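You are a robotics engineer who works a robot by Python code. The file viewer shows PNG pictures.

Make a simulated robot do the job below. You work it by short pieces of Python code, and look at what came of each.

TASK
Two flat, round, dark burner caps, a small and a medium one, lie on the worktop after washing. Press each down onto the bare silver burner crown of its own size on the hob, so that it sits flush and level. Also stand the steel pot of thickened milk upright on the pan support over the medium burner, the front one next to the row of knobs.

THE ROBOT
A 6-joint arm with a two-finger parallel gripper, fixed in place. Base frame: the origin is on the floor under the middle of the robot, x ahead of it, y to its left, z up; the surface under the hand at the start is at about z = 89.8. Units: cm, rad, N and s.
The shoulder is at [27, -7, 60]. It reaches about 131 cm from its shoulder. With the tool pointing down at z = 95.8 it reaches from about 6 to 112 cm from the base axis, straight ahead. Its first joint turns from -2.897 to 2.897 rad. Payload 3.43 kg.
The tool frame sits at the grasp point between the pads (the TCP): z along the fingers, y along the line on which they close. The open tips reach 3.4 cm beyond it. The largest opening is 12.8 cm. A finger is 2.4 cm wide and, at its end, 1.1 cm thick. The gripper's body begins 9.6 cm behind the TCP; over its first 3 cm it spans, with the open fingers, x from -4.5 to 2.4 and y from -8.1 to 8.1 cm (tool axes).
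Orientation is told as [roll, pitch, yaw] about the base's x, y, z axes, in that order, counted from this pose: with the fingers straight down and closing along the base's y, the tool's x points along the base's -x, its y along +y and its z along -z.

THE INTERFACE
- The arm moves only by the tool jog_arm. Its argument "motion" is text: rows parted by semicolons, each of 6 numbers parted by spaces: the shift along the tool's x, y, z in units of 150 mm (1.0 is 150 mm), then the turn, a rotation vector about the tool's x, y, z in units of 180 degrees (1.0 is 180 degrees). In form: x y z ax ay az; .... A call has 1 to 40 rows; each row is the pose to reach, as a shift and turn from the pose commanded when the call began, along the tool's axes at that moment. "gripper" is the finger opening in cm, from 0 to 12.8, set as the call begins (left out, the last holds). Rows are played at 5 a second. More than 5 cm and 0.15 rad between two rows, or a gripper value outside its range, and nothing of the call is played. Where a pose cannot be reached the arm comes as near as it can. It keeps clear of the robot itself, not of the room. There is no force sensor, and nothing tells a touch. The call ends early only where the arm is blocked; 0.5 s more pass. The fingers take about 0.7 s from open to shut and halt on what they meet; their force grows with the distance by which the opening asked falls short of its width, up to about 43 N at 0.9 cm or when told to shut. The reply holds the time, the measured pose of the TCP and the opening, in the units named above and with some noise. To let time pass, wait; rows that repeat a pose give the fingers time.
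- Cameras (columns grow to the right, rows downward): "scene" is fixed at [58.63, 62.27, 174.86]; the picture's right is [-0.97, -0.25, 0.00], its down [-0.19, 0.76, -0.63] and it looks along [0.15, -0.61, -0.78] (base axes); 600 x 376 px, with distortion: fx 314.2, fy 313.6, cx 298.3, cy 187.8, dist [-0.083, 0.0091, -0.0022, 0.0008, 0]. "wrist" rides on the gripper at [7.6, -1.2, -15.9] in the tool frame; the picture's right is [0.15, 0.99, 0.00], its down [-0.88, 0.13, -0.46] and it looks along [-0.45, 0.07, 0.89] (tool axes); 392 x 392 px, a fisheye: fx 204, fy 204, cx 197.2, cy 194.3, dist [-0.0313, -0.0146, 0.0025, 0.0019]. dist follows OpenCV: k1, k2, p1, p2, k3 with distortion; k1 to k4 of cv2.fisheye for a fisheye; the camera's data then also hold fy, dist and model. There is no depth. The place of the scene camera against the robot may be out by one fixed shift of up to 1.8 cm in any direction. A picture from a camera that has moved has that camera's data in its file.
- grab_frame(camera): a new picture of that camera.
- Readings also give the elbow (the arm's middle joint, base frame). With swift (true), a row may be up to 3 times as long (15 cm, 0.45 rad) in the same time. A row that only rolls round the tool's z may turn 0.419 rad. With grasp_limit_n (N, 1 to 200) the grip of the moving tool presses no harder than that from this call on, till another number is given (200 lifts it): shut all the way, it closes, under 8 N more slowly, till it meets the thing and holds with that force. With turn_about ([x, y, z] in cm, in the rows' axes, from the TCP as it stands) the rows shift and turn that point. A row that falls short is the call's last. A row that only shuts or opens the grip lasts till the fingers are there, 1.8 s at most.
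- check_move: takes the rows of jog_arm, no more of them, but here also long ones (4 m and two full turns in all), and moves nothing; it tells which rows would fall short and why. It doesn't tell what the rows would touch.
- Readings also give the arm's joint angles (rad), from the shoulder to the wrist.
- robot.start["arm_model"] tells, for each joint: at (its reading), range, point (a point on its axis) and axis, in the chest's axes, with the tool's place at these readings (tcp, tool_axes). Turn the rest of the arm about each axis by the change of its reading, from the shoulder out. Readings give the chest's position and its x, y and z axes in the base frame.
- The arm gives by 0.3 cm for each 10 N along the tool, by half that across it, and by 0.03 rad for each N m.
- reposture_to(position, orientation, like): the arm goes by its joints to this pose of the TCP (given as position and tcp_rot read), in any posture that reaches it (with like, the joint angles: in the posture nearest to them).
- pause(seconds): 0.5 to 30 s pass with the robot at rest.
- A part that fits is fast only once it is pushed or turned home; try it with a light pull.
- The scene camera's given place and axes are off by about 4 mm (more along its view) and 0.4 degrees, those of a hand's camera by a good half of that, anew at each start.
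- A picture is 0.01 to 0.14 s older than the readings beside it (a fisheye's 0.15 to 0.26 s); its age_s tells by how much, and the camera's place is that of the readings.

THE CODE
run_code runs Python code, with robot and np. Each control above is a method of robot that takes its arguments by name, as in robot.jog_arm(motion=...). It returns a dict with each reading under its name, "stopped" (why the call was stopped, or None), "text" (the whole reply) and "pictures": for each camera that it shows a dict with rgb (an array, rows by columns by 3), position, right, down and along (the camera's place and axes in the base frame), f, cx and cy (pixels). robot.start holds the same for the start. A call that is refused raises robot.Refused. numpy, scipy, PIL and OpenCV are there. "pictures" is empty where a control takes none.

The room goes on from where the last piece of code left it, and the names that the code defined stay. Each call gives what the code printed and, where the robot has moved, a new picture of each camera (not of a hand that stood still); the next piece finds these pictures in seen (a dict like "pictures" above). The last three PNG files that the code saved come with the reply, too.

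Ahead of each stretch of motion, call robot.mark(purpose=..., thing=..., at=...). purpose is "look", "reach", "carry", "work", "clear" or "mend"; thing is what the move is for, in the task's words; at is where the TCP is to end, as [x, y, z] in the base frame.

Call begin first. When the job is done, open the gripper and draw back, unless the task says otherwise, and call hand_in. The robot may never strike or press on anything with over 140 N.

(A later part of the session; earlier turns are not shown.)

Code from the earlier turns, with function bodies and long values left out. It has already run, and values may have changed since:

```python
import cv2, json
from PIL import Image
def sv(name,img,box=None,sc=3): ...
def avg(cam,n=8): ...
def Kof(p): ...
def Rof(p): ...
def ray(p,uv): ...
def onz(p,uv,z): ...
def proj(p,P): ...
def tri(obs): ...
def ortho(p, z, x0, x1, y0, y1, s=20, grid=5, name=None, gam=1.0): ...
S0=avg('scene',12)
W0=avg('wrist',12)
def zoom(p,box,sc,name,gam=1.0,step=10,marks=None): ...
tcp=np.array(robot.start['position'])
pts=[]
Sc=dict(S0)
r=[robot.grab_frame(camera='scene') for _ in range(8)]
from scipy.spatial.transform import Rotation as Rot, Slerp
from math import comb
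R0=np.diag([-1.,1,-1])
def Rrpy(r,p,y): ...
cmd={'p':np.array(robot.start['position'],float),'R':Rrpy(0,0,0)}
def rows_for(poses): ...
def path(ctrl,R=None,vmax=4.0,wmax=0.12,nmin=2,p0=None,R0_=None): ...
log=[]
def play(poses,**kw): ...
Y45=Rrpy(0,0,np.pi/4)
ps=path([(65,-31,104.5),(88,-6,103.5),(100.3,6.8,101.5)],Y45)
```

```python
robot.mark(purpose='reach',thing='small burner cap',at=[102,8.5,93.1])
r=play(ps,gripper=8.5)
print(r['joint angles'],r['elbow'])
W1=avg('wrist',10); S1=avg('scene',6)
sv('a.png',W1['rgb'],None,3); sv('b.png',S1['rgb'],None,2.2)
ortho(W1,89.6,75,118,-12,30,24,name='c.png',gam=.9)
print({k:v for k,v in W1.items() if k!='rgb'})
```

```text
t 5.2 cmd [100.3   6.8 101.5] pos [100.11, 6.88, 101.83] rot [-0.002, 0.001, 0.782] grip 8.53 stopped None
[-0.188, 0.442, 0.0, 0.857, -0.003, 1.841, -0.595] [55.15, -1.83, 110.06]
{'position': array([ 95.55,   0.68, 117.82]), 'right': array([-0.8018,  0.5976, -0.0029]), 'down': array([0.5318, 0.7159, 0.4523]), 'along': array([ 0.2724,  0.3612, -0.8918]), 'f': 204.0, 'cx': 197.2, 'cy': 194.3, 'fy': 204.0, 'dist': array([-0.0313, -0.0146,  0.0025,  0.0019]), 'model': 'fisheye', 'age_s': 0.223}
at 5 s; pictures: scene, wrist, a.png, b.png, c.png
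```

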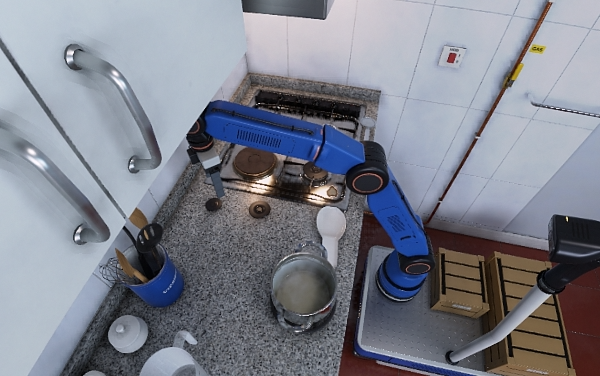

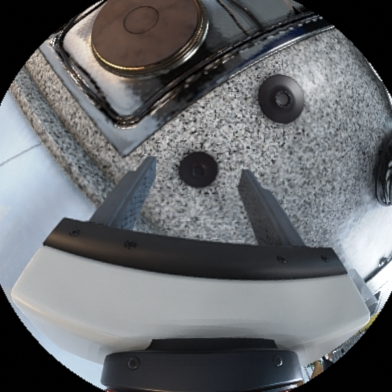

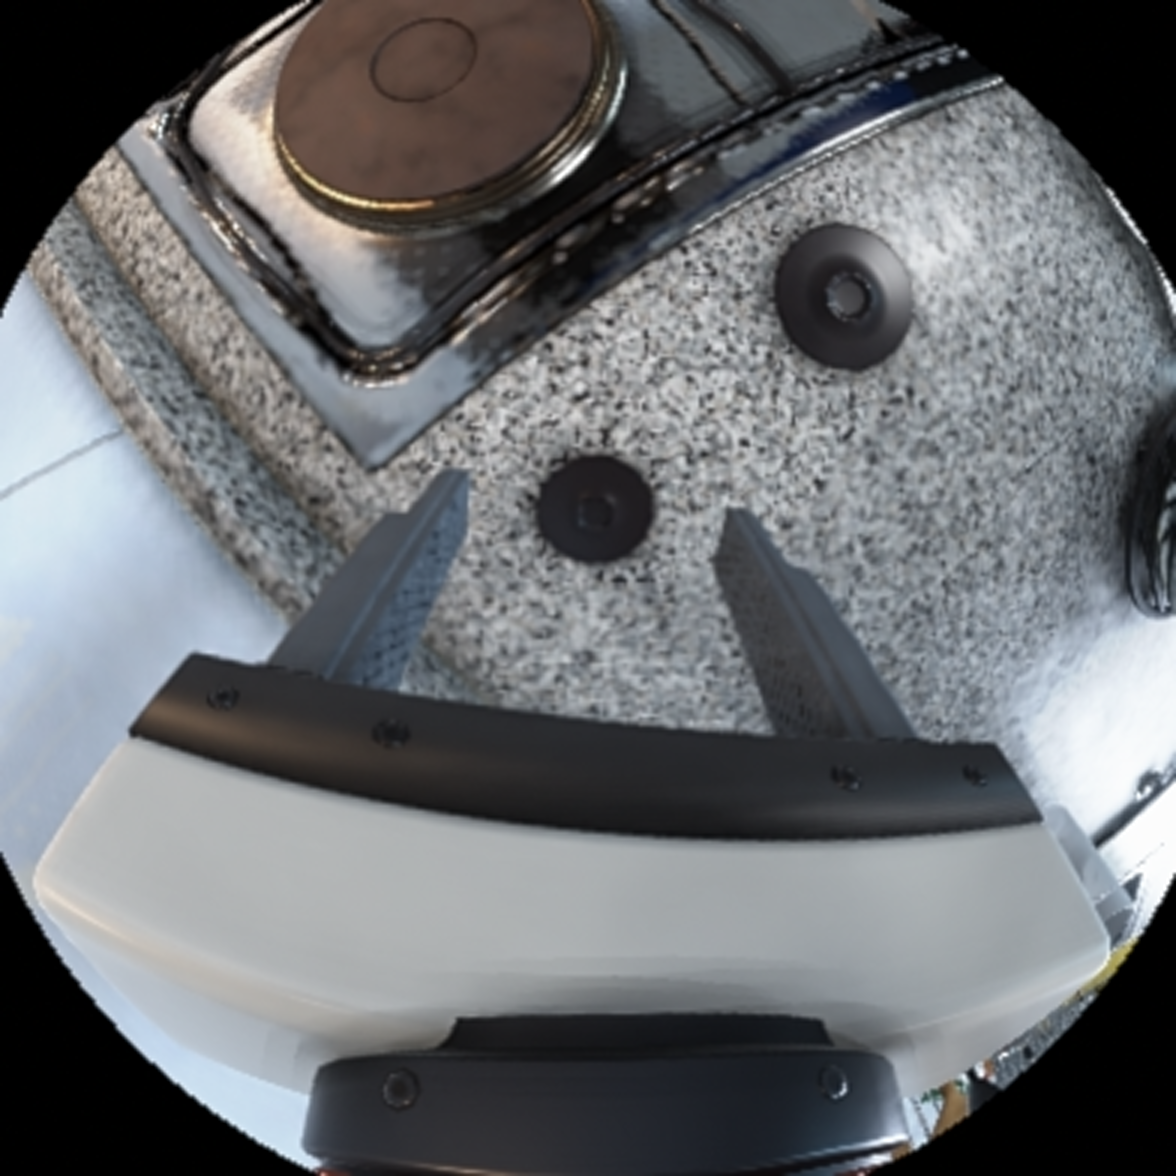

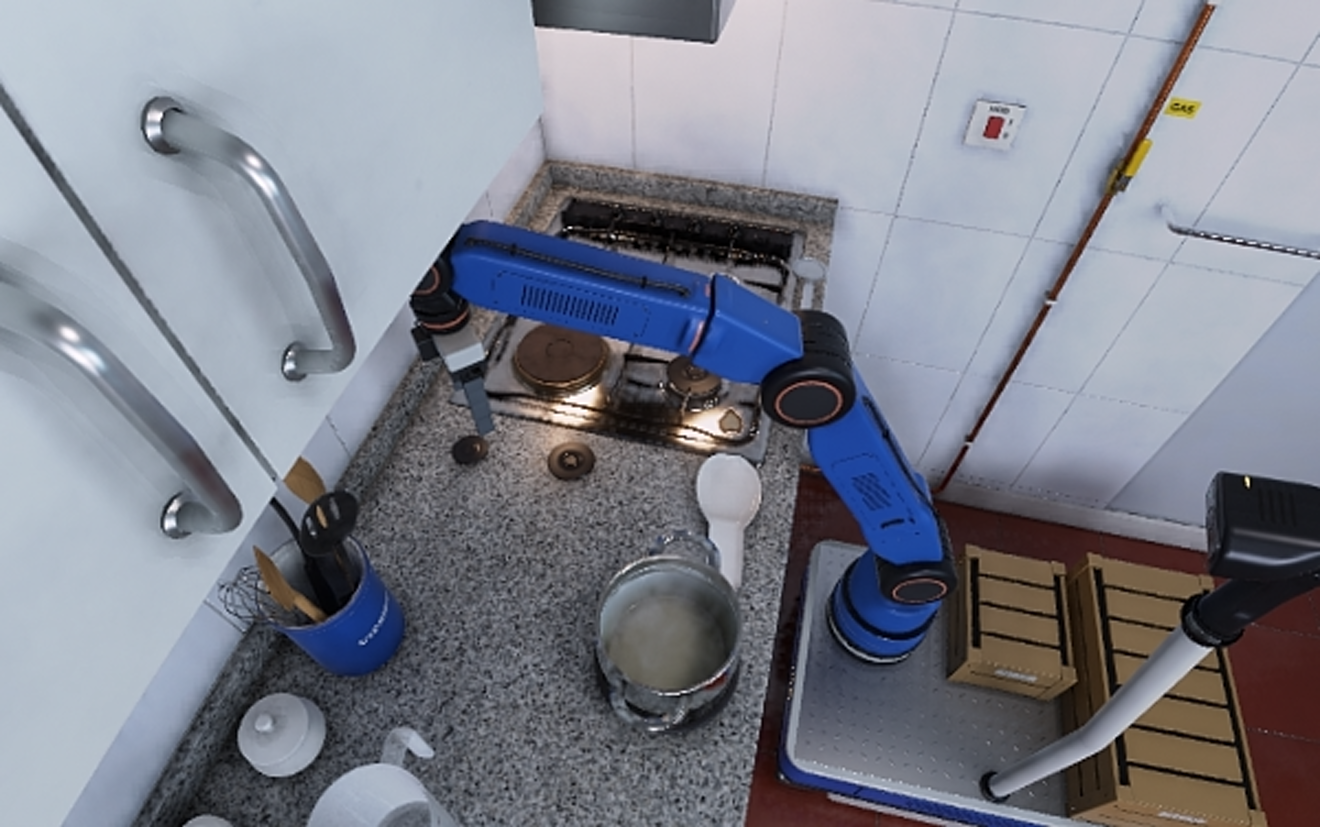

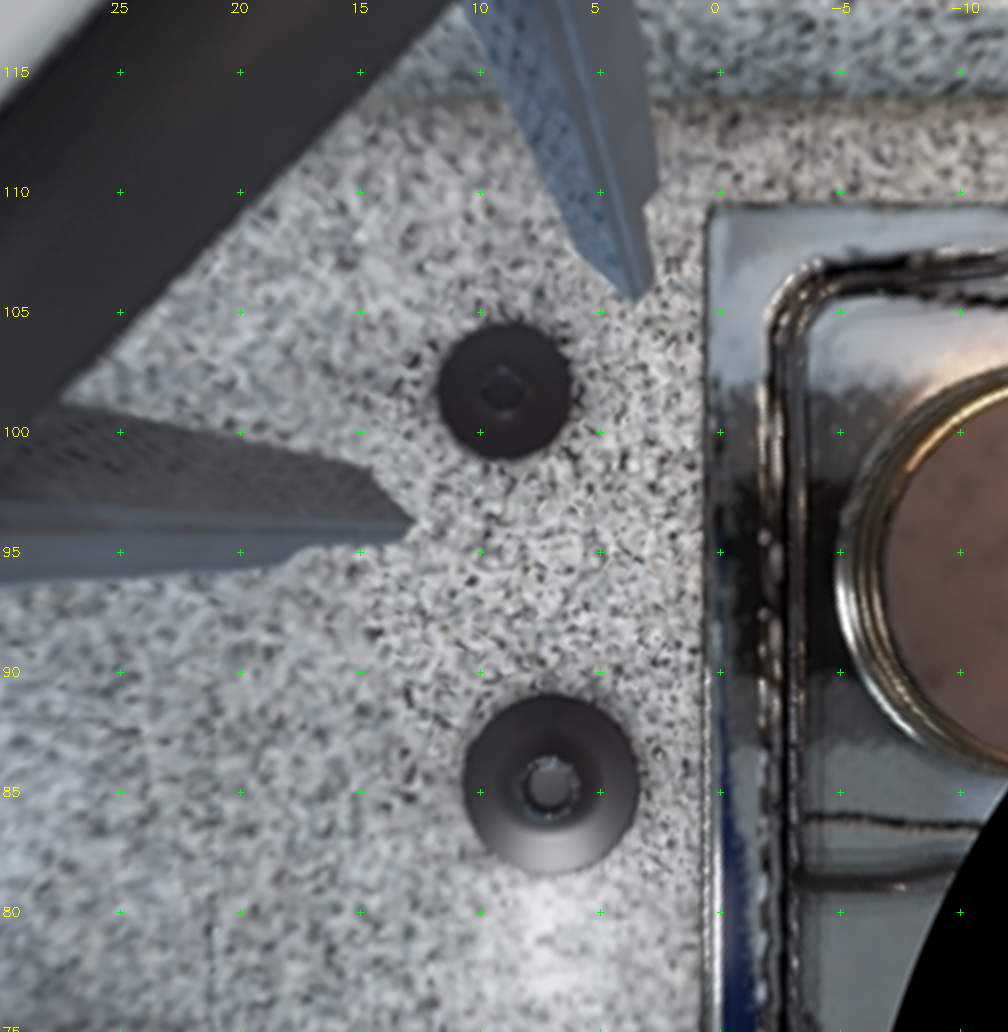

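```python
def toolpose(r): return np.array(r['position'],float),Rrpy(*r['tcp_rot'])
p,R=toolpose(r)
print('cam in tool',R.T@(W1['position']-p),(Rof(W1)@R).round(4))
p,R=toolpose(robot.start)
print('cam in tool',R.T@(W0['position']-p),(Rof(W0)@R).round(4))
CT=dict(W1); CT['position']=R.T@(W0['position']-p); M=Rof(W0)@R; CT['right'],CT['down'],CT['along']=M
def tips(w,hw=0.9): return [[sx*hw,sy*w/2,3.4] for sy in(-1,1) for sx in (1,-1)]
a=zoom(W0,(115,140,155,190),12,'a.png',.7,5,marks=proj(CT,tips(12.82)))
b=zoom(W0,(245,160,285,210),12,'a.png',.7,5,marks=proj(CT,tips(12.82)))
c=zoom(W1,(130,140,170,190),12,'a.png',.7,5,marks=proj(CT,tips(8.53)))
d=zoom(W1,(225,160,265,210),12,'a.png',.7,5,marks=proj(CT,tips(8.53)))
Image.fromarray(np.vstack([np.hstack([a,b]),np.hstack([c,d])])).save('a.png')
print(proj(CT,tips(12.82)),proj(CT,tips(8.53)))
def gray(p,z,x0,x1,y0,y1,s):
    g=cv2.cvtColor(ortho(p,z,x0,x1,y0,y1,s,grid=0),cv2.COLOR_RGB2GRAY).astype(np.float32)
    return g
def match(pa,pb,z,x,y,h=3,m=1.5,s=10,bl=2):
    A=gray(pa,z,x-h,x+h,y-h,y+h,s);B=gray(pb,z,x-h-m,x+h+m,y-h-m,y+h+m,s)
    f=lambda g:cv2.GaussianBlur(g,(0,0),bl)-cv2.GaussianBlur(g,(0,0),4*bl)
    C=cv2.matchTemplate(f(B),f(A),cv2.TM_CCOEFF_NORMED); i,j=np.unravel_index(C.argmax(),C.shape)
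    if not(0<i<C.shape[0]-1 and 0<j<C.shape[1]-1): return None
    di=.5*(C[i-1,j]-C[i+1,j])/(C[i-1,j]-2*C[i,j]+C[i+1,j]); dj=.5*(C[i,j-1]-C[i,j+1])/(C[i,j-1]-2*C[i,j]+C[i,j+1])
    c=(C.shape[0]-1)/2
    return -(i+di-c)/s,-(j+dj-c)/s,C[i,j]
for x,y in [(93,5),(93,10),(108,14),(105,17),(88,15),(80,15),(77,6),(72,12),(88,22)]:
    print(x,y,match(W1,Sc,89.6,x,y))
for x,y in [(55,-5),(55,-12),(55,-55),(60,-61),(55,5),(72,8),(72,15)]:
    print('W0',x,y,match(W0,Sc,89.6,x,y,h=2.2))
```

```text
cam in tool [  7.62047054  -1.21746558 -15.97998455] [[ 0.1477  0.989   0.0011]
 [-0.8814  0.1323 -0.4534]
 [-0.4487  0.0661  0.8912]]
cam in tool [  7.67264231  -1.18768941 -16.17768073] [[ 1.483e-01  9.890e-01 -5.000e-04]
 [-8.804e-01  1.317e-01 -4.555e-01]
 [-4.504e-01  6.810e-02  8.903e-01]]
[[137.25726604 158.96388535]
 [136.63650275 174.96453804]
 [258.0745883  175.98945831]
 [253.83413672 190.93754473]] [[157.32444715 161.28182448]
 [156.07422834 177.41643252]
 [239.18727852 172.84111582]
 [235.40099564 188.23648036]]
93 5 (np.float64(0.4895216219127178), np.float64(-0.09363657236099243), np.float32(0.7138107))
93 10 (np.float64(0.43504724502563474), np.float64(-0.20243938062340022), np.float32(0.83455414))
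108 14 (np.float64(0.16607901453971863), np.float64(-0.1657842814922333), np.float32(0.8827914))
105 17 (np.float64(0.18549377769231795), np.float64(-0.23611317574977875), np.float32(0.91363037))
88 15 (np.float64(0.5198698103427887), np.float64(-0.31870617121458056), np.float32(0.89077944))
80 15 (np.float64(0.6477252751588821), np.float64(-0.3445479363203049), np.float32(0.9019078))
77 6 (np.float64(0.7589123666286468), np.float64(-0.1941815849393606), np.float32(0.7020685))
72 12 (np.float64(0.8078774191439152), np.float64(-0.34558754563331606), np.float32(0.9253057))
88 22 (np.float64(0.4738826543092728), np.float64(-0.4094218149781227), np.float32(0.91189915))
W0 55 -5 (np.float64(0.15547825396060944), np.float64(-0.8509206861257553), np.float32(0.89918286))
W0 55 -12 (np.float64(0.2231605678796768), np.float64(-0.7923198871314525), np.float32(0.86805296))
W0 55 -55 (np.float64(0.359968301653862), np.float64(-0.4122150748968124), np.float32(0.68660027))
W0 60 -61 (np.float64(0.10852899104356765), np.float64(0.00756651684641838), np.float32(0.20716043))
W0 55 5 (np.float64(0.08390419483184815), np.float64(-1.0070193365216256), np.float32(0.6597173))
W0 72 8 (np.float64(0.006651521474123001), np.float64(-0.9211893945932388), np.float32(0.87958497))
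W0 72 15 (np.float64(-0.01354743242263794), np.float64(-0.9850593447685242), np.float32(0.8074733))
at 5 s; pictures: a.png
```

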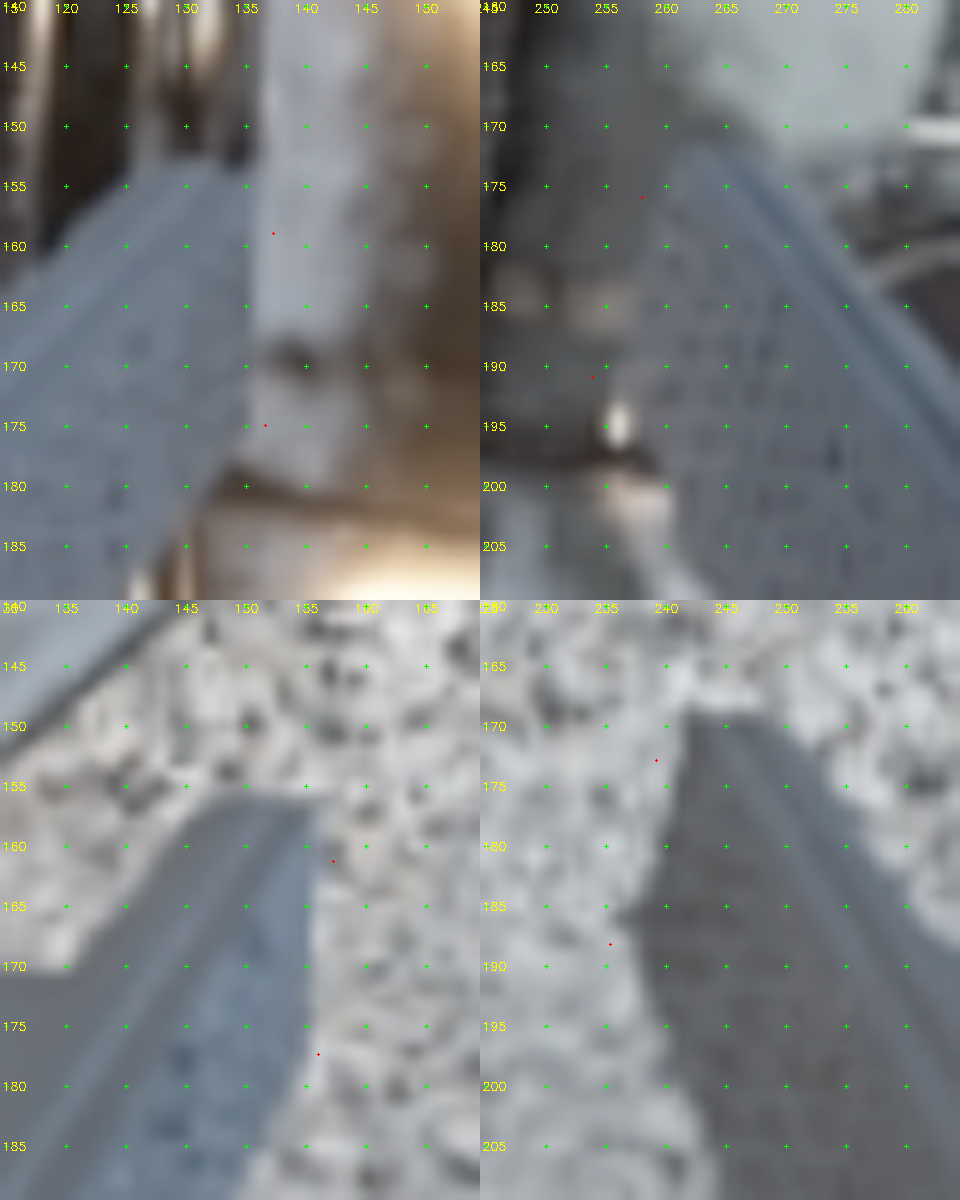

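```python
fr=[robot.grab_frame(camera='wrist') for _ in range(6)]
print(fr[0].keys(), fr[0]['text'])
for f in fr: q=f['pictures']['wrist']; print(q['position'],q['along'],q['right'])
print(seen['wrist']['position'], r['pictures']['wrist']['position'])
```

```text
dict_keys(['stopped', 'text', 'taken', 'pictures']) taken
[ 95.55   0.68 117.82] [ 0.2724  0.3612 -0.8918] [-0.8018  0.5976 -0.0029]
[ 95.55   0.68 117.82] [ 0.2724  0.3612 -0.8918] [-0.8018  0.5976 -0.0029]
[ 95.55   0.68 117.82] [ 0.2724  0.3612 -0.8918] [-0.8018  0.5976 -0.0029]
[ 95.55   0.68 117.82] [ 0.2724  0.3612 -0.8918] [-0.8018  0.5976 -0.0029]
[ 95.55   0.68 117.82] [ 0.2724  0.3612 -0.8918] [-0.8018  0.5976 -0.0029]
[ 95.55   0.68 117.82] [ 0.2724  0.3612 -0.8918] [-0.8018  0.5976 -0.0029]
Traceback (most recent call last):
  File "code9", line 5, in <module>
    print(seen['wrist']['position'], r['pictures']['wrist']['position'])
                                     ~~~~~~~~~~~~~^^^^^^^^^
KeyError: 'wrist'
at 5 s; pictures: none, as the robot has not moved
```

```python
from scipy.optimize import least_squares
def orth(M):
    U,_,V=np.linalg.svd(M); return U@V
Mn=orth(np.array([[0.148,0.989,0.0],[-0.881,0.132,-0.4545],[-0.4495,0.0672,0.8908]])); cn=np.array([7.6,-1.2,-15.9])
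def hand(w):
    R=orth(Rof(w)).T@Mn; return np.array(w['position'])-R@cn,R
def adj(p,x):
    q=dict(p); M=orth(Rof(p)); q['position']=np.array(p['position'])+M.T@x[:3]
    q['right'],q['down'],q['along']=Rot.from_rotvec(x[3:6]).as_matrix()@M; return q
CT=dict(W1); CT['position']=cn; CT['right'],CT['down'],CT['along']=Mn
for w in (W0,W1):
    p,R=hand(w); print(p, Rot.from_matrix(R@R0).as_euler('xyz'))
pairs=[]
def addpairs(a,b,pa,pb,z,pts,h=2.5,th=.75,wt=1,bl=2,s=10,m=1.5):
    n=0
    for x,y in pts:
        mm=match(pa,pb,z,x,y,h=h,bl=bl,s=s,m=m)
        if mm and mm[2]>th:
            pairs.append((a,proj(pa,[x,y,z])[0],b,proj(pb,[x+mm[0],y+mm[1],z])[0],wt)); n+=1
    print(a,b,n)
V={'S':S0,'W0':W0,'W1':W1}
addpairs('W1','S',W1,Sc,89.6,[(x,y) for x in range(70,112,4) for y in range(4,28,4) if min(np.hypot(x-101.7,y-9),np.hypot(x-85.3,y-7)-1)>6])
addpairs('W0','S',W0,Sc,89.6,[(55,y) for y in (-55,-15,-11,-7,-3,1,5,9,13)]+[(x,y) for x in (70,74,78) for y in (5,9,13,17)],h=2.2)
fing=[(12.82,-1,1,(135.7,153.6)),(12.82,1,1,(262,171.8)),(8.53,-1,1,(155.9,156.2)),(8.53,1,1,(241.8,169.2)),(8.53,-1,-1,(155.3,175.5)),(8.53,1,-1,(237.5,186)),(12.82,-1,-1,(135.2,173))]
def res(x):
    xs,xw,z,hw=x[:6],x[6:12],x[12],x[13]
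    Q={k:adj(v,xs if k[0]=='S' else xw) for k,v in V.items()}
    out=[]
    for a,ua,b,ub,wt in pairs: out+=list((onz(Q[a],ua,z)-onz(Q[b],ub,z))[:2]/0.07*wt)
    ct=adj(CT,xw)
    for w,sy,sx,uv in fing: out+=list((proj(ct,[sx*hw,sy*w/2,3.4])[0]-uv)/0.6)
    out+=list(xs[:3]/1.2)+list(xs[3:]/0.007)+list(xw[:3]/[.2,.2,.4])+list(xw[3:]/0.004)
    return np.array(out)
def fit():
    global X,xs,xw,ZT
    o=least_squares(res,np.r_[np.zeros(12),89.6,1.0],loss='soft_l1'); X=o.x; xs=X[:6]; xw=X[6:12]; ZT=X[12]
    sd=np.sqrt(np.diag(np.linalg.inv(o.jac.T@o.jac)))
    print('S',xs.round(4),'\nW',xw.round(4),'\nz,hw',X[12:],'\nsd',sd.round(4),'\nrms',np.sqrt(np.mean(o.fun[:2*len(pairs)]**2)),o.fun[2*len(pairs):].round(1))
fit()
```

```text
[ 61.49405674 -34.53323449 113.55683612] [ 0.00080843 -0.00208242 -0.00079754]
[100.11200749   6.82875353 101.90174263] [-0.00316587  0.00191674  0.78174531]
W1 S 27
W0 S 16
S [-1.236e-01 -7.402e-01  1.937e-01 -3.100e-03  1.000e-03  6.000e-04] 
W [-0.0976  0.2482  0.5772  0.0036 -0.0028  0.0037] 
z,hw [89.88797461  1.02184792] 
sd [0.319  0.3387 0.1097 0.0033 0.0029 0.0013 0.044  0.0487 0.1078 0.0018
 0.0014 0.0016 0.1359 0.0303] 
rms 0.37128152543634774 [ 0.2  0.3 -0.9  0.7  1.3  0.   0.3 -0.8 -0.3 -0.2 -0.2  1.6 -0.4 -0.4
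 -0.1 -0.6  0.2 -0.4  0.1  0.1 -0.5  1.2  1.4  0.9 -0.7  0.9]
at 5 s; pictures: none, as the robot has not moved
```

```python
from scipy.ndimage import map_coordinates, gaussian_filter1d
def WA(w): return adj(w,xw)
def SA(s): return adj(s,xs)
def edgefit(p,z,c,r0,dr=0.6,sign=1,angs=None,it=3,ret=False,ch=None):
    g=p['rgb'].astype(float).mean(2) if ch is None else ch
    c=np.array(c,float); angs=np.radians(np.arange(0,360,4)) if angs is None else np.radians(angs)
    for _ in range(it):
        rr=np.linspace(r0-dr,r0+dr,61); E=[]
        for a in angs:
            P=np.c_[c[0]+rr*np.cos(a),c[1]+rr*np.sin(a),np.full(61,z)]; uv=proj(p,P)
            v=gaussian_filter1d(map_coordinates(g,[uv[:,1],uv[:,0]],order=3,mode='nearest'),1.5,order=1)*sign
            E.append(P[v.argmax(),:2])
        E=np.array(E)
        o=least_squares(lambda x:np.hypot(*(E-x[:2]).T)-x[2],np.r_[c,r0],loss='cauchy',f_scale=.04)
        c=o.x[:2]; r0=o.x[2]; dr=max(dr*.7,.25)
    return (o.x.round(3),round(float(np.median(abs(o.fun))),3))+((E,) if ret else ())
for z in (89.85,90.2,90.6):
    print(z,'small',edgefit(WA(W1),z,(101.6,9),2.7),edgefit(SA(S0),z,(101.6,9),2.7))
    print(z,'med',edgefit(WA(W1),z,(85.5,7),3.6),edgefit(SA(S0),z,(85.5,7),3.6))
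ortho(WA(W1),90.2,79,107,2,16,40,name='a.png',gam=.55,grid=2)
ortho(SA(S0),90.2,79,107,2,16,40,name='b.png',gam=.55,grid=2)
```

```text
89.85 small (array([101.944,   9.22 ,   2.845]), 0.049) (array([102.021,   8.777,   2.882]), 0.062)
89.85 med (array([85.898,  7.252,  3.689]), 0.033) (array([86.296,  6.803,  3.635]), 0.05)
90.2 small (array([101.869,   9.116,   2.809]), 0.049) (array([101.843,   8.993,   2.87 ]), 0.062)
90.2 med (array([86.025,  7.174,  3.642]), 0.034) (array([86.186,  7.027,  3.618]), 0.049)
90.6 small (array([101.783,   8.998,   2.77 ]), 0.047) (array([101.64 ,   9.238,   2.857]), 0.06)
90.6 med (array([86.171,  7.083,  3.589]), 0.035) (array([86.057,  7.284,  3.601]), 0.047)
at 5 s; pictures: a.png, b.png
```

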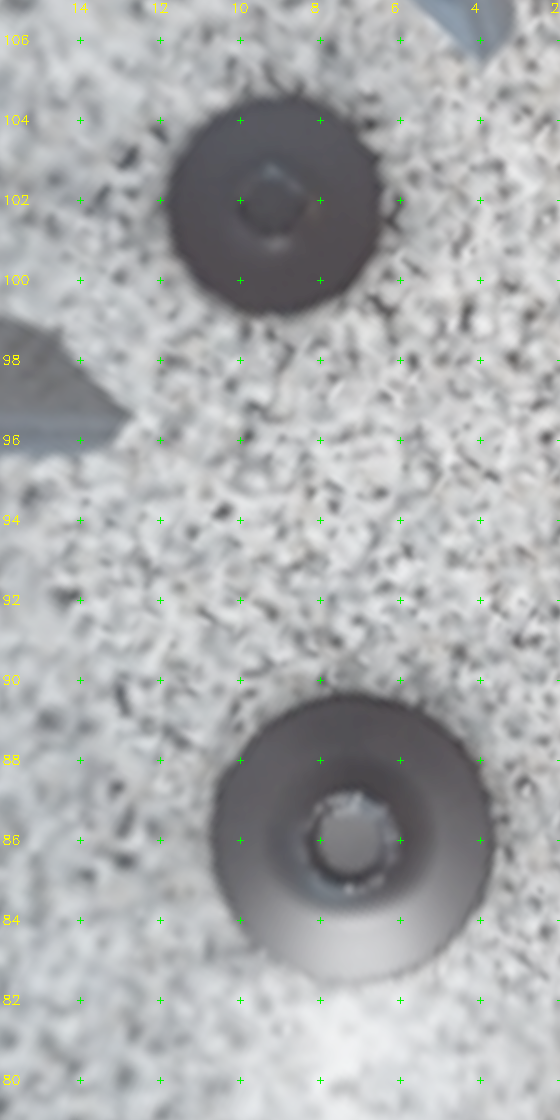

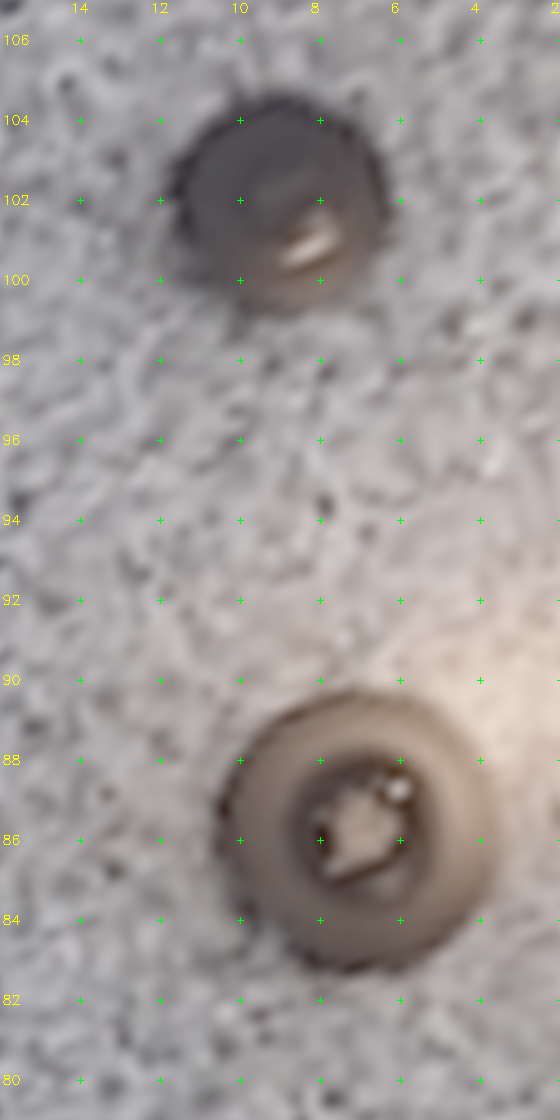

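```python
off=hand(W1)[0]-cmd['p']; print('off',off)
tg=np.array([101.83,9.08,93.45])
ps=path([np.array([101.6,8.8,99])-off,np.array([101.83,9.08,97])-off,tg-off],vmax=2.2)
r=play(ps)
W2=avg('wrist',10); S2=avg('scene',6); V['W2']=W2
p,R=hand(W2); print(p, Rot.from_matrix(R@R0).as_euler('xyz'))
addpairs('W2','W1',WA(W2),WA(W1),ZT,[(x,y) for x in range(84,112,3) for y in range(3,24,3) if min(np.hypot(x-101.7,y-9),np.hypot(x-86,y-7)-1)>5],h=1.5,th=.8,s=20,m=.7,wt=2)
fit()
for z in (90.0,90.35,90.7):
    print(z,'small',edgefit(WA(W2),z,(101.8,9.1),2.7),edgefit(WA(W1),z,(101.8,9.1),2.7))
sv('a.png',W2['rgb'],(100,90,300,250),6); zoom(S2,(180,160,250,225),12,'b.png',.7,0)
```

```text
off [-0.18799251  0.02875353  0.40174263]
t 6.6 cmd [102.02   9.05  93.05] pos [101.82, 9.01, 94.2] rot [-0.017, 0.001, 0.783] grip 8.52 stopped None
[101.65381929   9.0859895   94.10613433] [-0.0189477  -0.00210275  0.78182801]
W2 W1 25
S [ 2.0902 -1.4394 -0.0156  0.0075  0.0212  0.0042] 
W [0.1227 0.1834 0.5974 0.0051 0.0078 0.017 ] 
z,hw [89.05166889  1.03872775] 
sd [0.3771 0.4328 0.1213 0.0041 0.0034 0.0014 0.038  0.0456 0.1095 0.0014
 0.0009 0.0014 0.1347 0.0355] 
rms 2.0821380322243157 [ 1.  -0.6  0.   2.3  2.  -0.5  1.   0.4  0.1 -0.3  0.1  3.2  0.2 -0.9
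  1.7 -1.2 -0.   1.1  3.   0.6  0.6  0.9  1.5  1.3  2.   4.3]
90.0 small (array([101.7  ,   9.013,   2.824]), 0.163) (array([102.008,   9.083,   2.828]), 0.048)
90.35 small (array([101.62 ,   8.911,   2.775]), 0.15) (array([101.929,   8.981,   2.793]), 0.049)
90.7 small (array([101.65 ,   9.346,   2.71 ]), 0.108) (array([101.85 ,   8.877,   2.757]), 0.046)
at 7 s; pictures: scene, wrist, a.png, b.png
```

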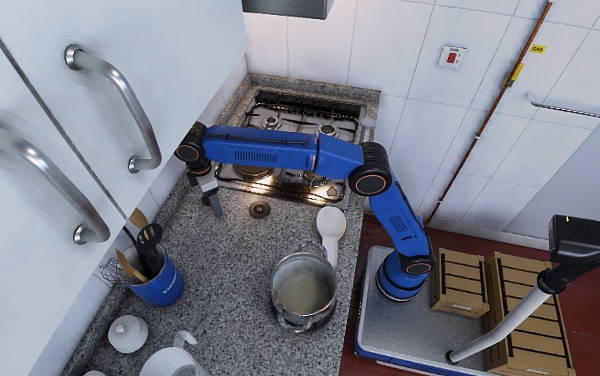

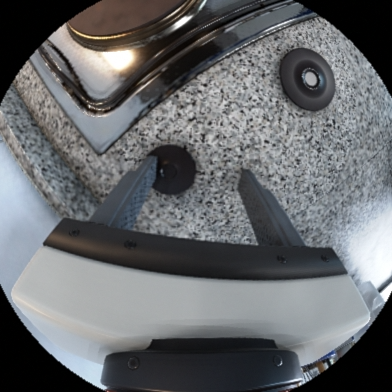

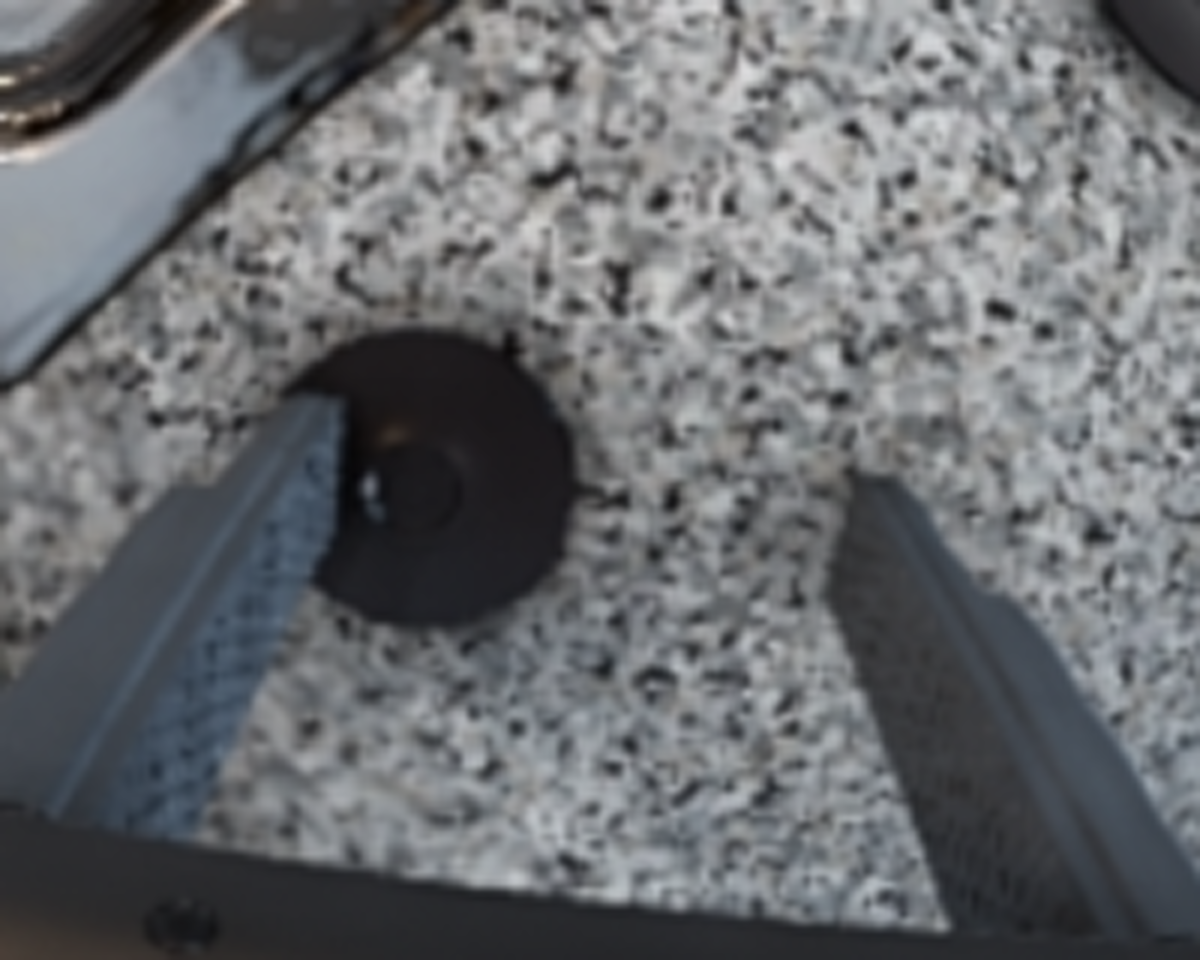

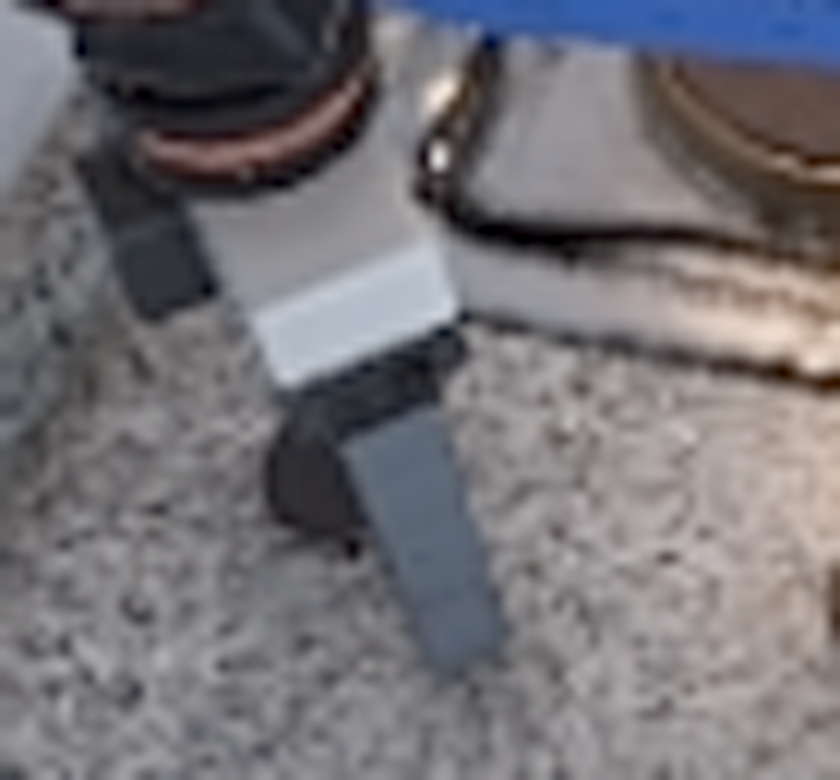

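```python
pairs_bad=[q for q in pairs if q[0]=='W2']; pairs[:]=[q for q in pairs if q[0]!='W2']; fit()
a=ortho(WA(W1),90.0,80,114,-3,19,24,grid=2,gam=.7); b=ortho(WA(W2),90.0,80,114,-3,19,24,grid=2,gam=.7)
Image.fromarray(np.hstack([a,b])).save('a.png')
a=ortho(SA(S1),90.0,80,114,-3,19,24,grid=2,gam=.7); b=ortho(SA(S2),90.0,80,114,-3,19,24,grid=2,gam=.7)
Image.fromarray(np.hstack([a,b])).save('b.png')
for q in pairs_bad: print(onz(WA(W2),q[1],ZT).round(2), (onz(WA(W1),q[3],ZT)-onz(WA(W2),q[1],ZT)).round(2))
print(r['text'])
```

```text
S [-1.236e-01 -7.402e-01  1.937e-01 -3.100e-03  1.000e-03  6.000e-04] 
W [-0.0976  0.2482  0.5772  0.0036 -0.0028  0.0037] 
z,hw [89.88797461  1.02184792] 
sd [0.319  0.3387 0.1097 0.0033 0.0029 0.0013 0.044  0.0487 0.1078 0.0018
 0.0014 0.0016 0.1359 0.0303] 
rms 0.37128152543634774 [ 0.2  0.3 -0.9  0.7  1.3  0.   0.3 -0.8 -0.3 -0.2 -0.2  1.6 -0.4 -0.4
 -0.1 -0.6  0.2 -0.4  0.1  0.1 -0.5  1.2  1.4  0.9 -0.7  0.9]
[84.   15.   89.89] [-0.44  0.15  0.  ]
[84.   18.   89.89] [-0.44  0.23  0.  ]
[84.   21.   89.89] [-0.45  0.33  0.  ]
[87.   15.   89.89] [-0.33  0.12  0.  ]
[87.   18.   89.89] [-0.35  0.23  0.  ]
[87.   21.   89.89] [-0.35  0.3   0.  ]
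[90.   12.   89.89] [-0.24  0.03  0.  ]
[90.   15.   89.89] [-0.26  0.1   0.  ]
[90.   18.   89.89] [-0.24  0.19  0.  ]
[90.   21.   89.89] [-0.25  0.25  0.  ]
[93.    3.   89.89] [-0.16 -0.17  0.  ]
[93.    6.   89.89] [-0.16 -0.11  0.  ]
[93.    9.   89.89] [-0.16 -0.05  0.  ]
[93.   12.   89.89] [-0.17  0.02  0.  ]
[93.   15.   89.89] [-0.17  0.09  0.  ]
[93.   18.   89.89] [-0.2   0.16  0.  ]
[93.   21.   89.89] [-0.17  0.23  0.  ]
[96.    3.   89.89] [-0.1  -0.16  0.  ]
[96.    6.   89.89] [-0.1  -0.11  0.  ]
[96.    9.   89.89] [-0.1  -0.06  0.  ]
[99.    3.   89.89] [-0.06 -0.16  0.  ]
[102.     3.    89.89] [-0.03 -0.16  0.  ]
[102.    15.    89.89] [-0.01  0.02  0.  ]
[105.    15.    89.89] [ 0.01 -0.    0.  ]
[108.    12.    89.89] [ 0.02 -0.06  0.  ]
time: 6.6
position: [101.82, 9.01, 94.2]
tcp_rot: [-0.017, 0.001, 0.783]
grip_width: 8.52
joint angles: [-0.216, 0.431, 0.0, 1.042, -0.016, 1.658, -0.567]
elbow: [54.41, -0.97, 110.01]
joints allow a turn about the tool's z of: [3.491, -2.443]
chest position: [27.13, 0.05, 59.77]
chest axes: [[1.0, 0.0, -0.0013], [0.0, 1.0, 0.0003], [0.0013, -0.0003, 1.0]]
at 7 s; pictures: a.png, b.png
```

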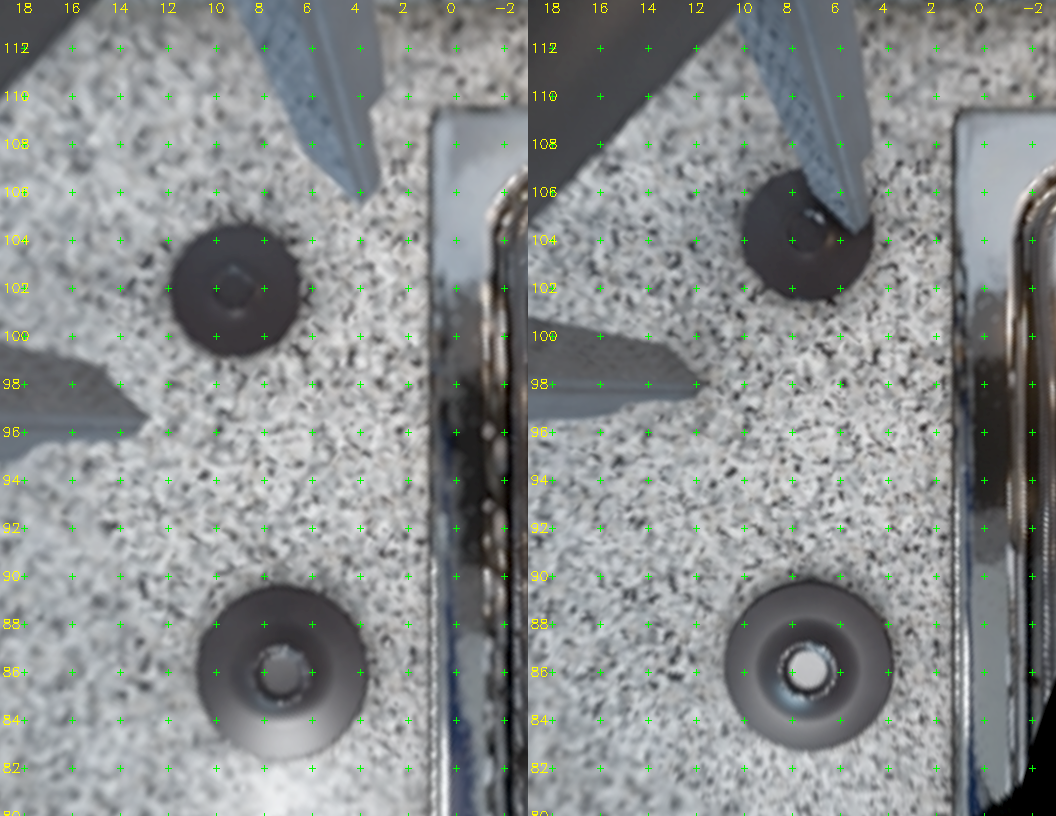

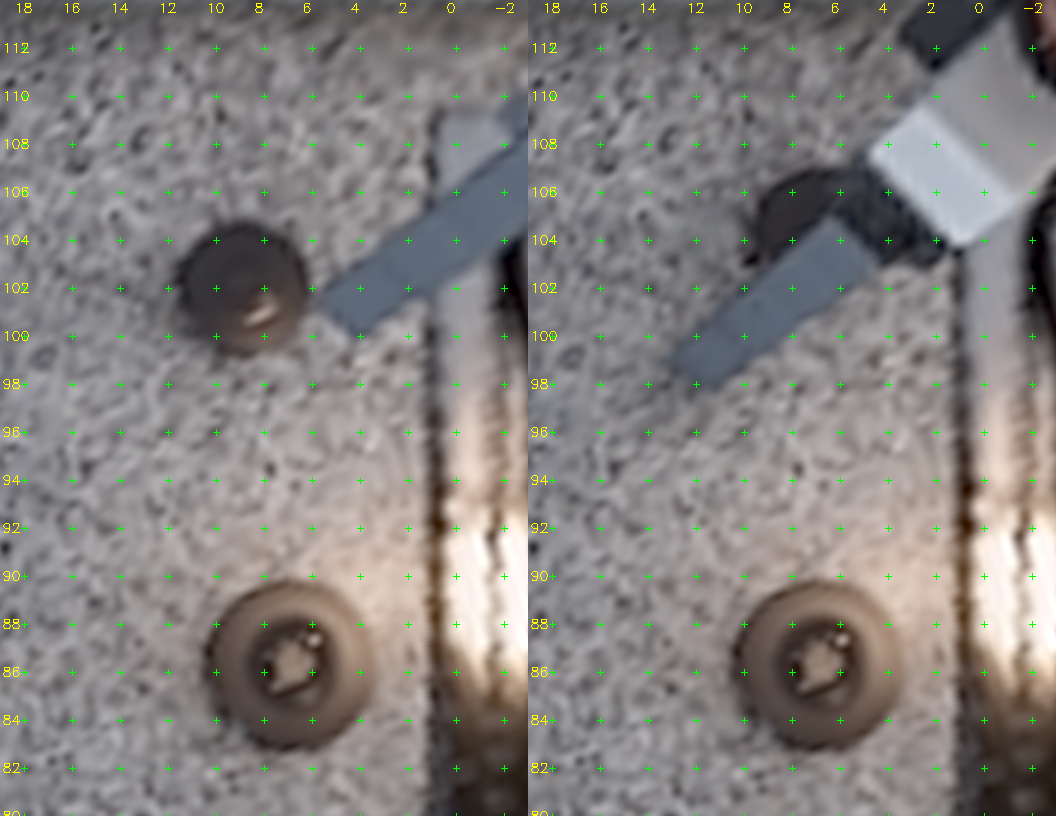

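```python
def granite_pairs(pa,pb,z,pts,h=1.3,th=.8,s=20,m=.8,bl=2):
    out=[]
    for x,y in pts:
        mm=match(pa,pb,z,x,y,h=h,bl=bl,s=s,m=m)
        if mm and mm[2]>th: out.append((proj(pa,[x,y,z])[0],proj(pb,[x+mm[0],y+mm[1],z])[0]))
    return np.array(out)
pts=[(x,y) for x in np.arange(72,113,2.) for y in np.arange(3,28,2.) if min(np.hypot(x-101.7,y-9),np.hypot(x-104.2,y-7.3),np.hypot(x-86,y-7)-1)>4.5]
G=granite_pairs(WA(W2),WA(W1),ZT,pts); print(len(G))
def wadj(p,x):
    q=dict(p); q['position']=p['position']+x[:3]; q['right'],q['down'],q['along']=Rof(p)@Rot.from_rotvec(x[3:]).as_matrix().T; return q
for nm,f in [('W2',lambda x:(onz(wadj(WA(W2),x),G[:,0],ZT)-onz(WA(W1),G[:,1],ZT))[:,:2].ravel()),('W1',lambda x:(onz(WA(W2),G[:,0],ZT)-onz(wadj(WA(W1),x),G[:,1],ZT))[:,:2].ravel())]:
    o=least_squares(f,np.zeros(6),loss='soft_l1',f_scale=.02); print(nm,o.x.round(4),np.std(o.fun))
Wn=avg('wrist',3); print(Wn['position'],W2['position'],Wn['along'],W2['along'],np.abs(Wn['rgb'].astype(int)-W2['rgb']).mean())
print(seen['wrist']['position'])
```

```text
110
W2 [ 1.555e-01 -2.672e-01  2.899e-01  5.600e-03  1.180e-02  1.000e-04] 0.01079554930633942
W1 [-0.3479  0.3645 -0.4462 -0.006  -0.0163 -0.0013] 0.011380266486029723
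[ 96.87   3.07 110.01] [ 96.87   3.07 110.01] [ 0.2848  0.3537 -0.8909] [ 0.2848  0.3537 -0.8909] 4.226895477578787
[ 96.87   3.07 110.01]
at 7 s; pictures: none, as the robot has not moved
```

```python
GP=[]  # (viewA, uvA, viewB, uvB, sigma)
GP.append(('W2',G[:,0],'W1',G[:,1],0.02))
for a in ('W0','W1'):
    q=[p for p in pairs if p[0]==a]; GP.append((a,np.array([p[1] for p in q]),'S',np.array([p[3] for p in q]),0.05))
PE={}
def corr(w,e,xw_):
    p,R=hand(w); q=adj(w,xw_); D=Rot.from_rotvec(e[3:]).as_matrix()
    q['position']=p+e[:3]+D@(q['position']-p); q['right'],q['down'],q['along']=Rof(q)@D.T; return q
SIG={}
def fit2(verbose=True):
    global xs,xw,ZT,HW
    ks=[k for k in V if k[0]=='W']
    def f(x):
        Q={'S':adj(V['S'],x[:6])}
        for i,k in enumerate(ks): Q[k]=corr(V[k],x[14+6*i:20+6*i],x[6:12])
        out=[((onz(Q[a],ua,x[12])-onz(Q[b],ub,x[12]))[:,:2]/s).ravel() for a,ua,b,ub,s in GP]
        ct=adj(CT,x[6:12])
        for w,sy,sx,uv in fing: out.append((proj(ct,[sx*x[13],sy*w/2,3.4])[0]-uv)/0.6)
        out+=[x[:3]/1.2,x[3:6]/0.007,x[6:9]/[.2,.2,.4],x[9:12]/0.004,[(x[12]-89.8)/.15]]
        for i,k in enumerate(ks): out.append(x[14+6*i:20+6*i]/(np.array([.1,.1,.1,.005,.005,.005])*SIG.get(k,1)))
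        return np.concatenate(out)
    o=least_squares(f,np.r_[xs,xw,ZT,1.0,np.concatenate([PE.get(k,np.zeros(6)) for k in ks])],loss='soft_l1',f_scale=2)
    x=o.x; xs=x[:6]; xw=x[6:12]; ZT=x[12]; HW=x[13]
    for i,k in enumerate(ks): PE[k]=x[14+6*i:20+6*i]
    if verbose:
        print('S',xs.round(4),'\nW',xw.round(4),'z',ZT.round(3),'hw',HW.round(2),'cost',o.cost.round(1))
        for k in ks:
            p,R=hand(V[k]); Rt=Rot.from_rotvec(PE[k][3:]).as_matrix()@R
            print(k,PE[k].round(3),'true',(p+PE[k][:3]).round(2),Rot.from_matrix(Rt@R0).as_euler('xyz').round(3))
def C(k): return corr(V[k],PE[k],xw)
SIG['W2']=2
fit2()
for z in (90.2,90.6,91):
    print(z,edgefit(C('W2'),z,(104.2,7.3),2.7,angs=np.arange(20,250,3)),edgefit(C('W1'),z,(101.8,9.1),2.7))
    print('  med',edgefit(C('W2'),z,(86,7.2),3.6),edgefit(C('W1'),z,(86,7.2),3.6),edgefit(SA(S0),z,(86,7.2),3.6))
```

```text
S [-1.724e-01 -7.445e-01  1.938e-01 -2.500e-03  8.000e-04  3.000e-04] 
W [-0.0978  0.2715  0.6129  0.0027 -0.0025  0.001 ] z 89.841 hw 1.01 cost 45.5
W0 [-0.037  0.02  -0.03   0.     0.001  0.001] true [ 61.46 -34.51 113.53] [ 0.001 -0.002  0.   ]
W1 [ 0.036  0.02  -0.043  0.001 -0.     0.004] true [100.15   6.85 101.86] [-0.002  0.001  0.785]
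W2 [-0.005 -0.151  0.236  0.007  0.011  0.004] true [101.65   8.93  94.34] [-0.006  0.001  0.786]
90.2 (array([104.18 ,   7.22 ,   2.813]), 0.026) (array([101.89 ,   9.148,   2.801]), 0.045)
  med (array([86.102,  7.197,  3.629]), 0.02) (array([86.085,  7.196,  3.637]), 0.034) (array([86.195,  7.096,  3.617]), 0.05)
90.6 (array([104.042,   7.138,   2.755]), 0.024) (array([101.811,   9.027,   2.764]), 0.047)
  med (array([86.334,  7.116,  3.555]), 0.02) (array([86.231,  7.105,  3.583]), 0.033) (array([86.066,  7.353,  3.6  ]), 0.049)
91 (array([103.906,   7.055,   2.699]), 0.025) (array([101.722,   8.908,   2.723]), 0.05)
  med (array([86.566,  7.033,  3.481]), 0.02) (array([86.377,  7.014,  3.531]), 0.034) (array([85.938,  7.611,  3.585]), 0.05)
at 7 s; pictures: none, as the robot has not moved
```

```python
S=SA(S2); az=0.216; e=np.array([np.cos(az),np.sin(az),0]); n=np.array([-np.sin(az),np.cos(az),0]); sh=np.array([27.05,-6.93,59.93])
ims=[]
for o_ in (0,4.5):
    s=12; rs=np.arange(-12,42,1/s); zs=np.arange(122,52,-1/s); Rr,Z=np.meshgrid(rs,zs)
    P=sh[None]*[1,1,0]+Rr.reshape(-1,1)*e+o_*n+Z.reshape(-1,1)*[0,0,1]
    uv=proj(S,P).astype(np.float32); im=cv2.remap(S['rgb'],uv[:,0].reshape(Z.shape),uv[:,1].reshape(Z.shape),cv2.INTER_CUBIC)
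    re=(52.3-27.05-o_*n[0])/e[0]
    cv2.circle(im,(int((re+12)*s),int((122-89.8)*s)),4,(255,0,0),-1)
    cv2.line(im,(12*s,int((122-59.93)*s)),(int((28+12)*s),12*s),(0,255,0),1); ims.append(im)
Image.fromarray(np.hstack(ims)).save('a.png')
```

```text
at 7 s; pictures: a.png
```

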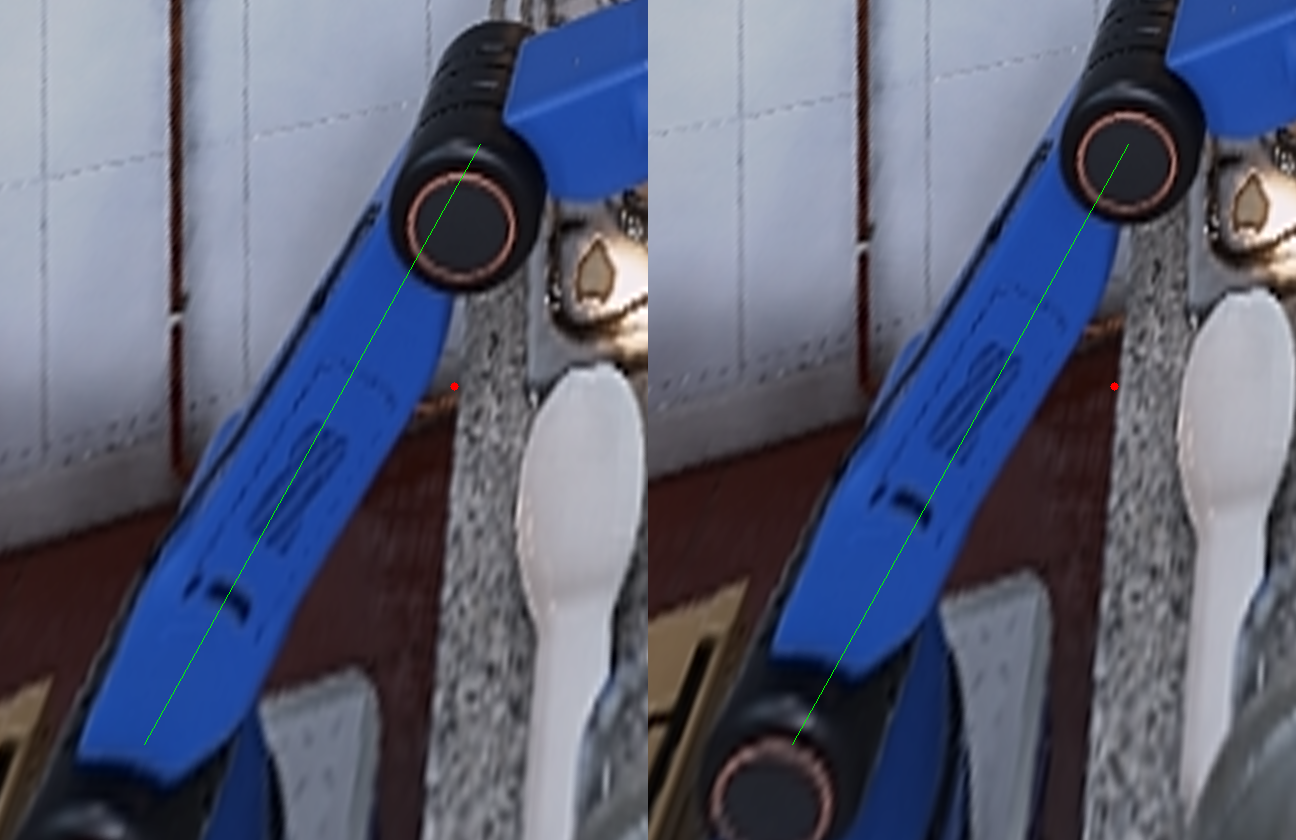

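```python
def snap(k,n=8):
    V[k]=avg('wrist',n); PE[k]=np.zeros(6); p,R=hand(V[k]); print(k,'hand',p.round(2),Rot.from_matrix(R@R0).as_euler('xyz').round(4)); return V[k]
robot.mark(purpose='mend',thing='small burner cap',at=[104.1,7.2,95.2])
off=np.array([-0.19,0.03,0.38])
c0=cmd['p'].copy()
ps=path([c0+[0,0,3.2],c0+[0,0,3.2],np.array([104.13,7.19,96.2])-off,np.array([104.13,7.19,95.2])-off],vmax=1.3)
for q in ps: print(q[0].round(2))
r=play(ps)
snap('W3')
pts=[(x,y) for x in np.arange(72,113,2.) for y in np.arange(3,28,2.) if min(np.hypot(x-101.7,y-9),np.hypot(x-104.2,y-7.3),np.hypot(x-86,y-7)-1)>4.5]
G=granite_pairs(C('W3'),C('W1'),ZT,pts); print(len(G)); GP.append(('W3',G[:,0],'W1',G[:,1],0.02))
fit2()
for z in (90.2,90.6): print(z,edgefit(C('W3'),z,(104.1,7.2),2.75))
sv('a.png',V['W3']['rgb'],(100,90,300,250),5); print(r['joint angles'])
```

```text
[102.02   9.05  93.42]
[102.05   9.02  94.64]
[102.45   8.7   95.74]
[103.41   7.91  95.75]
[104.22   7.24  95.16]
[104.32   7.16  94.82]
t 8.4 cmd [104.32   7.16  94.82] pos [104.16, 7.22, 95.2] rot [-0.001, 0.003, 0.784] grip 8.53 stopped None
W3 hand [104.09   7.24  95.15] [0.0008 0.0011 0.7834]
110
S [-1.859e-01 -7.638e-01  1.445e-01 -1.600e-03  8.000e-04  7.000e-04] 
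W [-0.078   0.283   0.5851  0.0022 -0.0018  0.002 ] z 89.775 hw 1.01 cost 74.2
W0 [-0.034  0.032 -0.039  0.     0.     0.001] true [ 61.46 -34.5  113.52] [ 0.001 -0.002 -0.   ]
W1 [ 0.057  0.099 -0.107  0.001  0.     0.004] true [100.17   6.93 101.8 ] [-0.002  0.001  0.785]
W2 [ 0.018 -0.081  0.161  0.007  0.012  0.004] true [101.67   9.01  94.27] [-0.006  0.002  0.785]
W3 [-0.028 -0.111  0.121 -0.002 -0.002  0.002] true [104.06   7.13  95.27] [-0.002  0.001  0.785]
90.2 (array([103.876,   7.151,   2.81 ]), 0.164)
90.6 (array([104.08 ,   7.145,   2.718]), 0.129)
[-0.183, 0.487, 0.0, 0.925, -0.003, 1.728, -0.6]
at 8 s; pictures: scene, wrist, a.png
```

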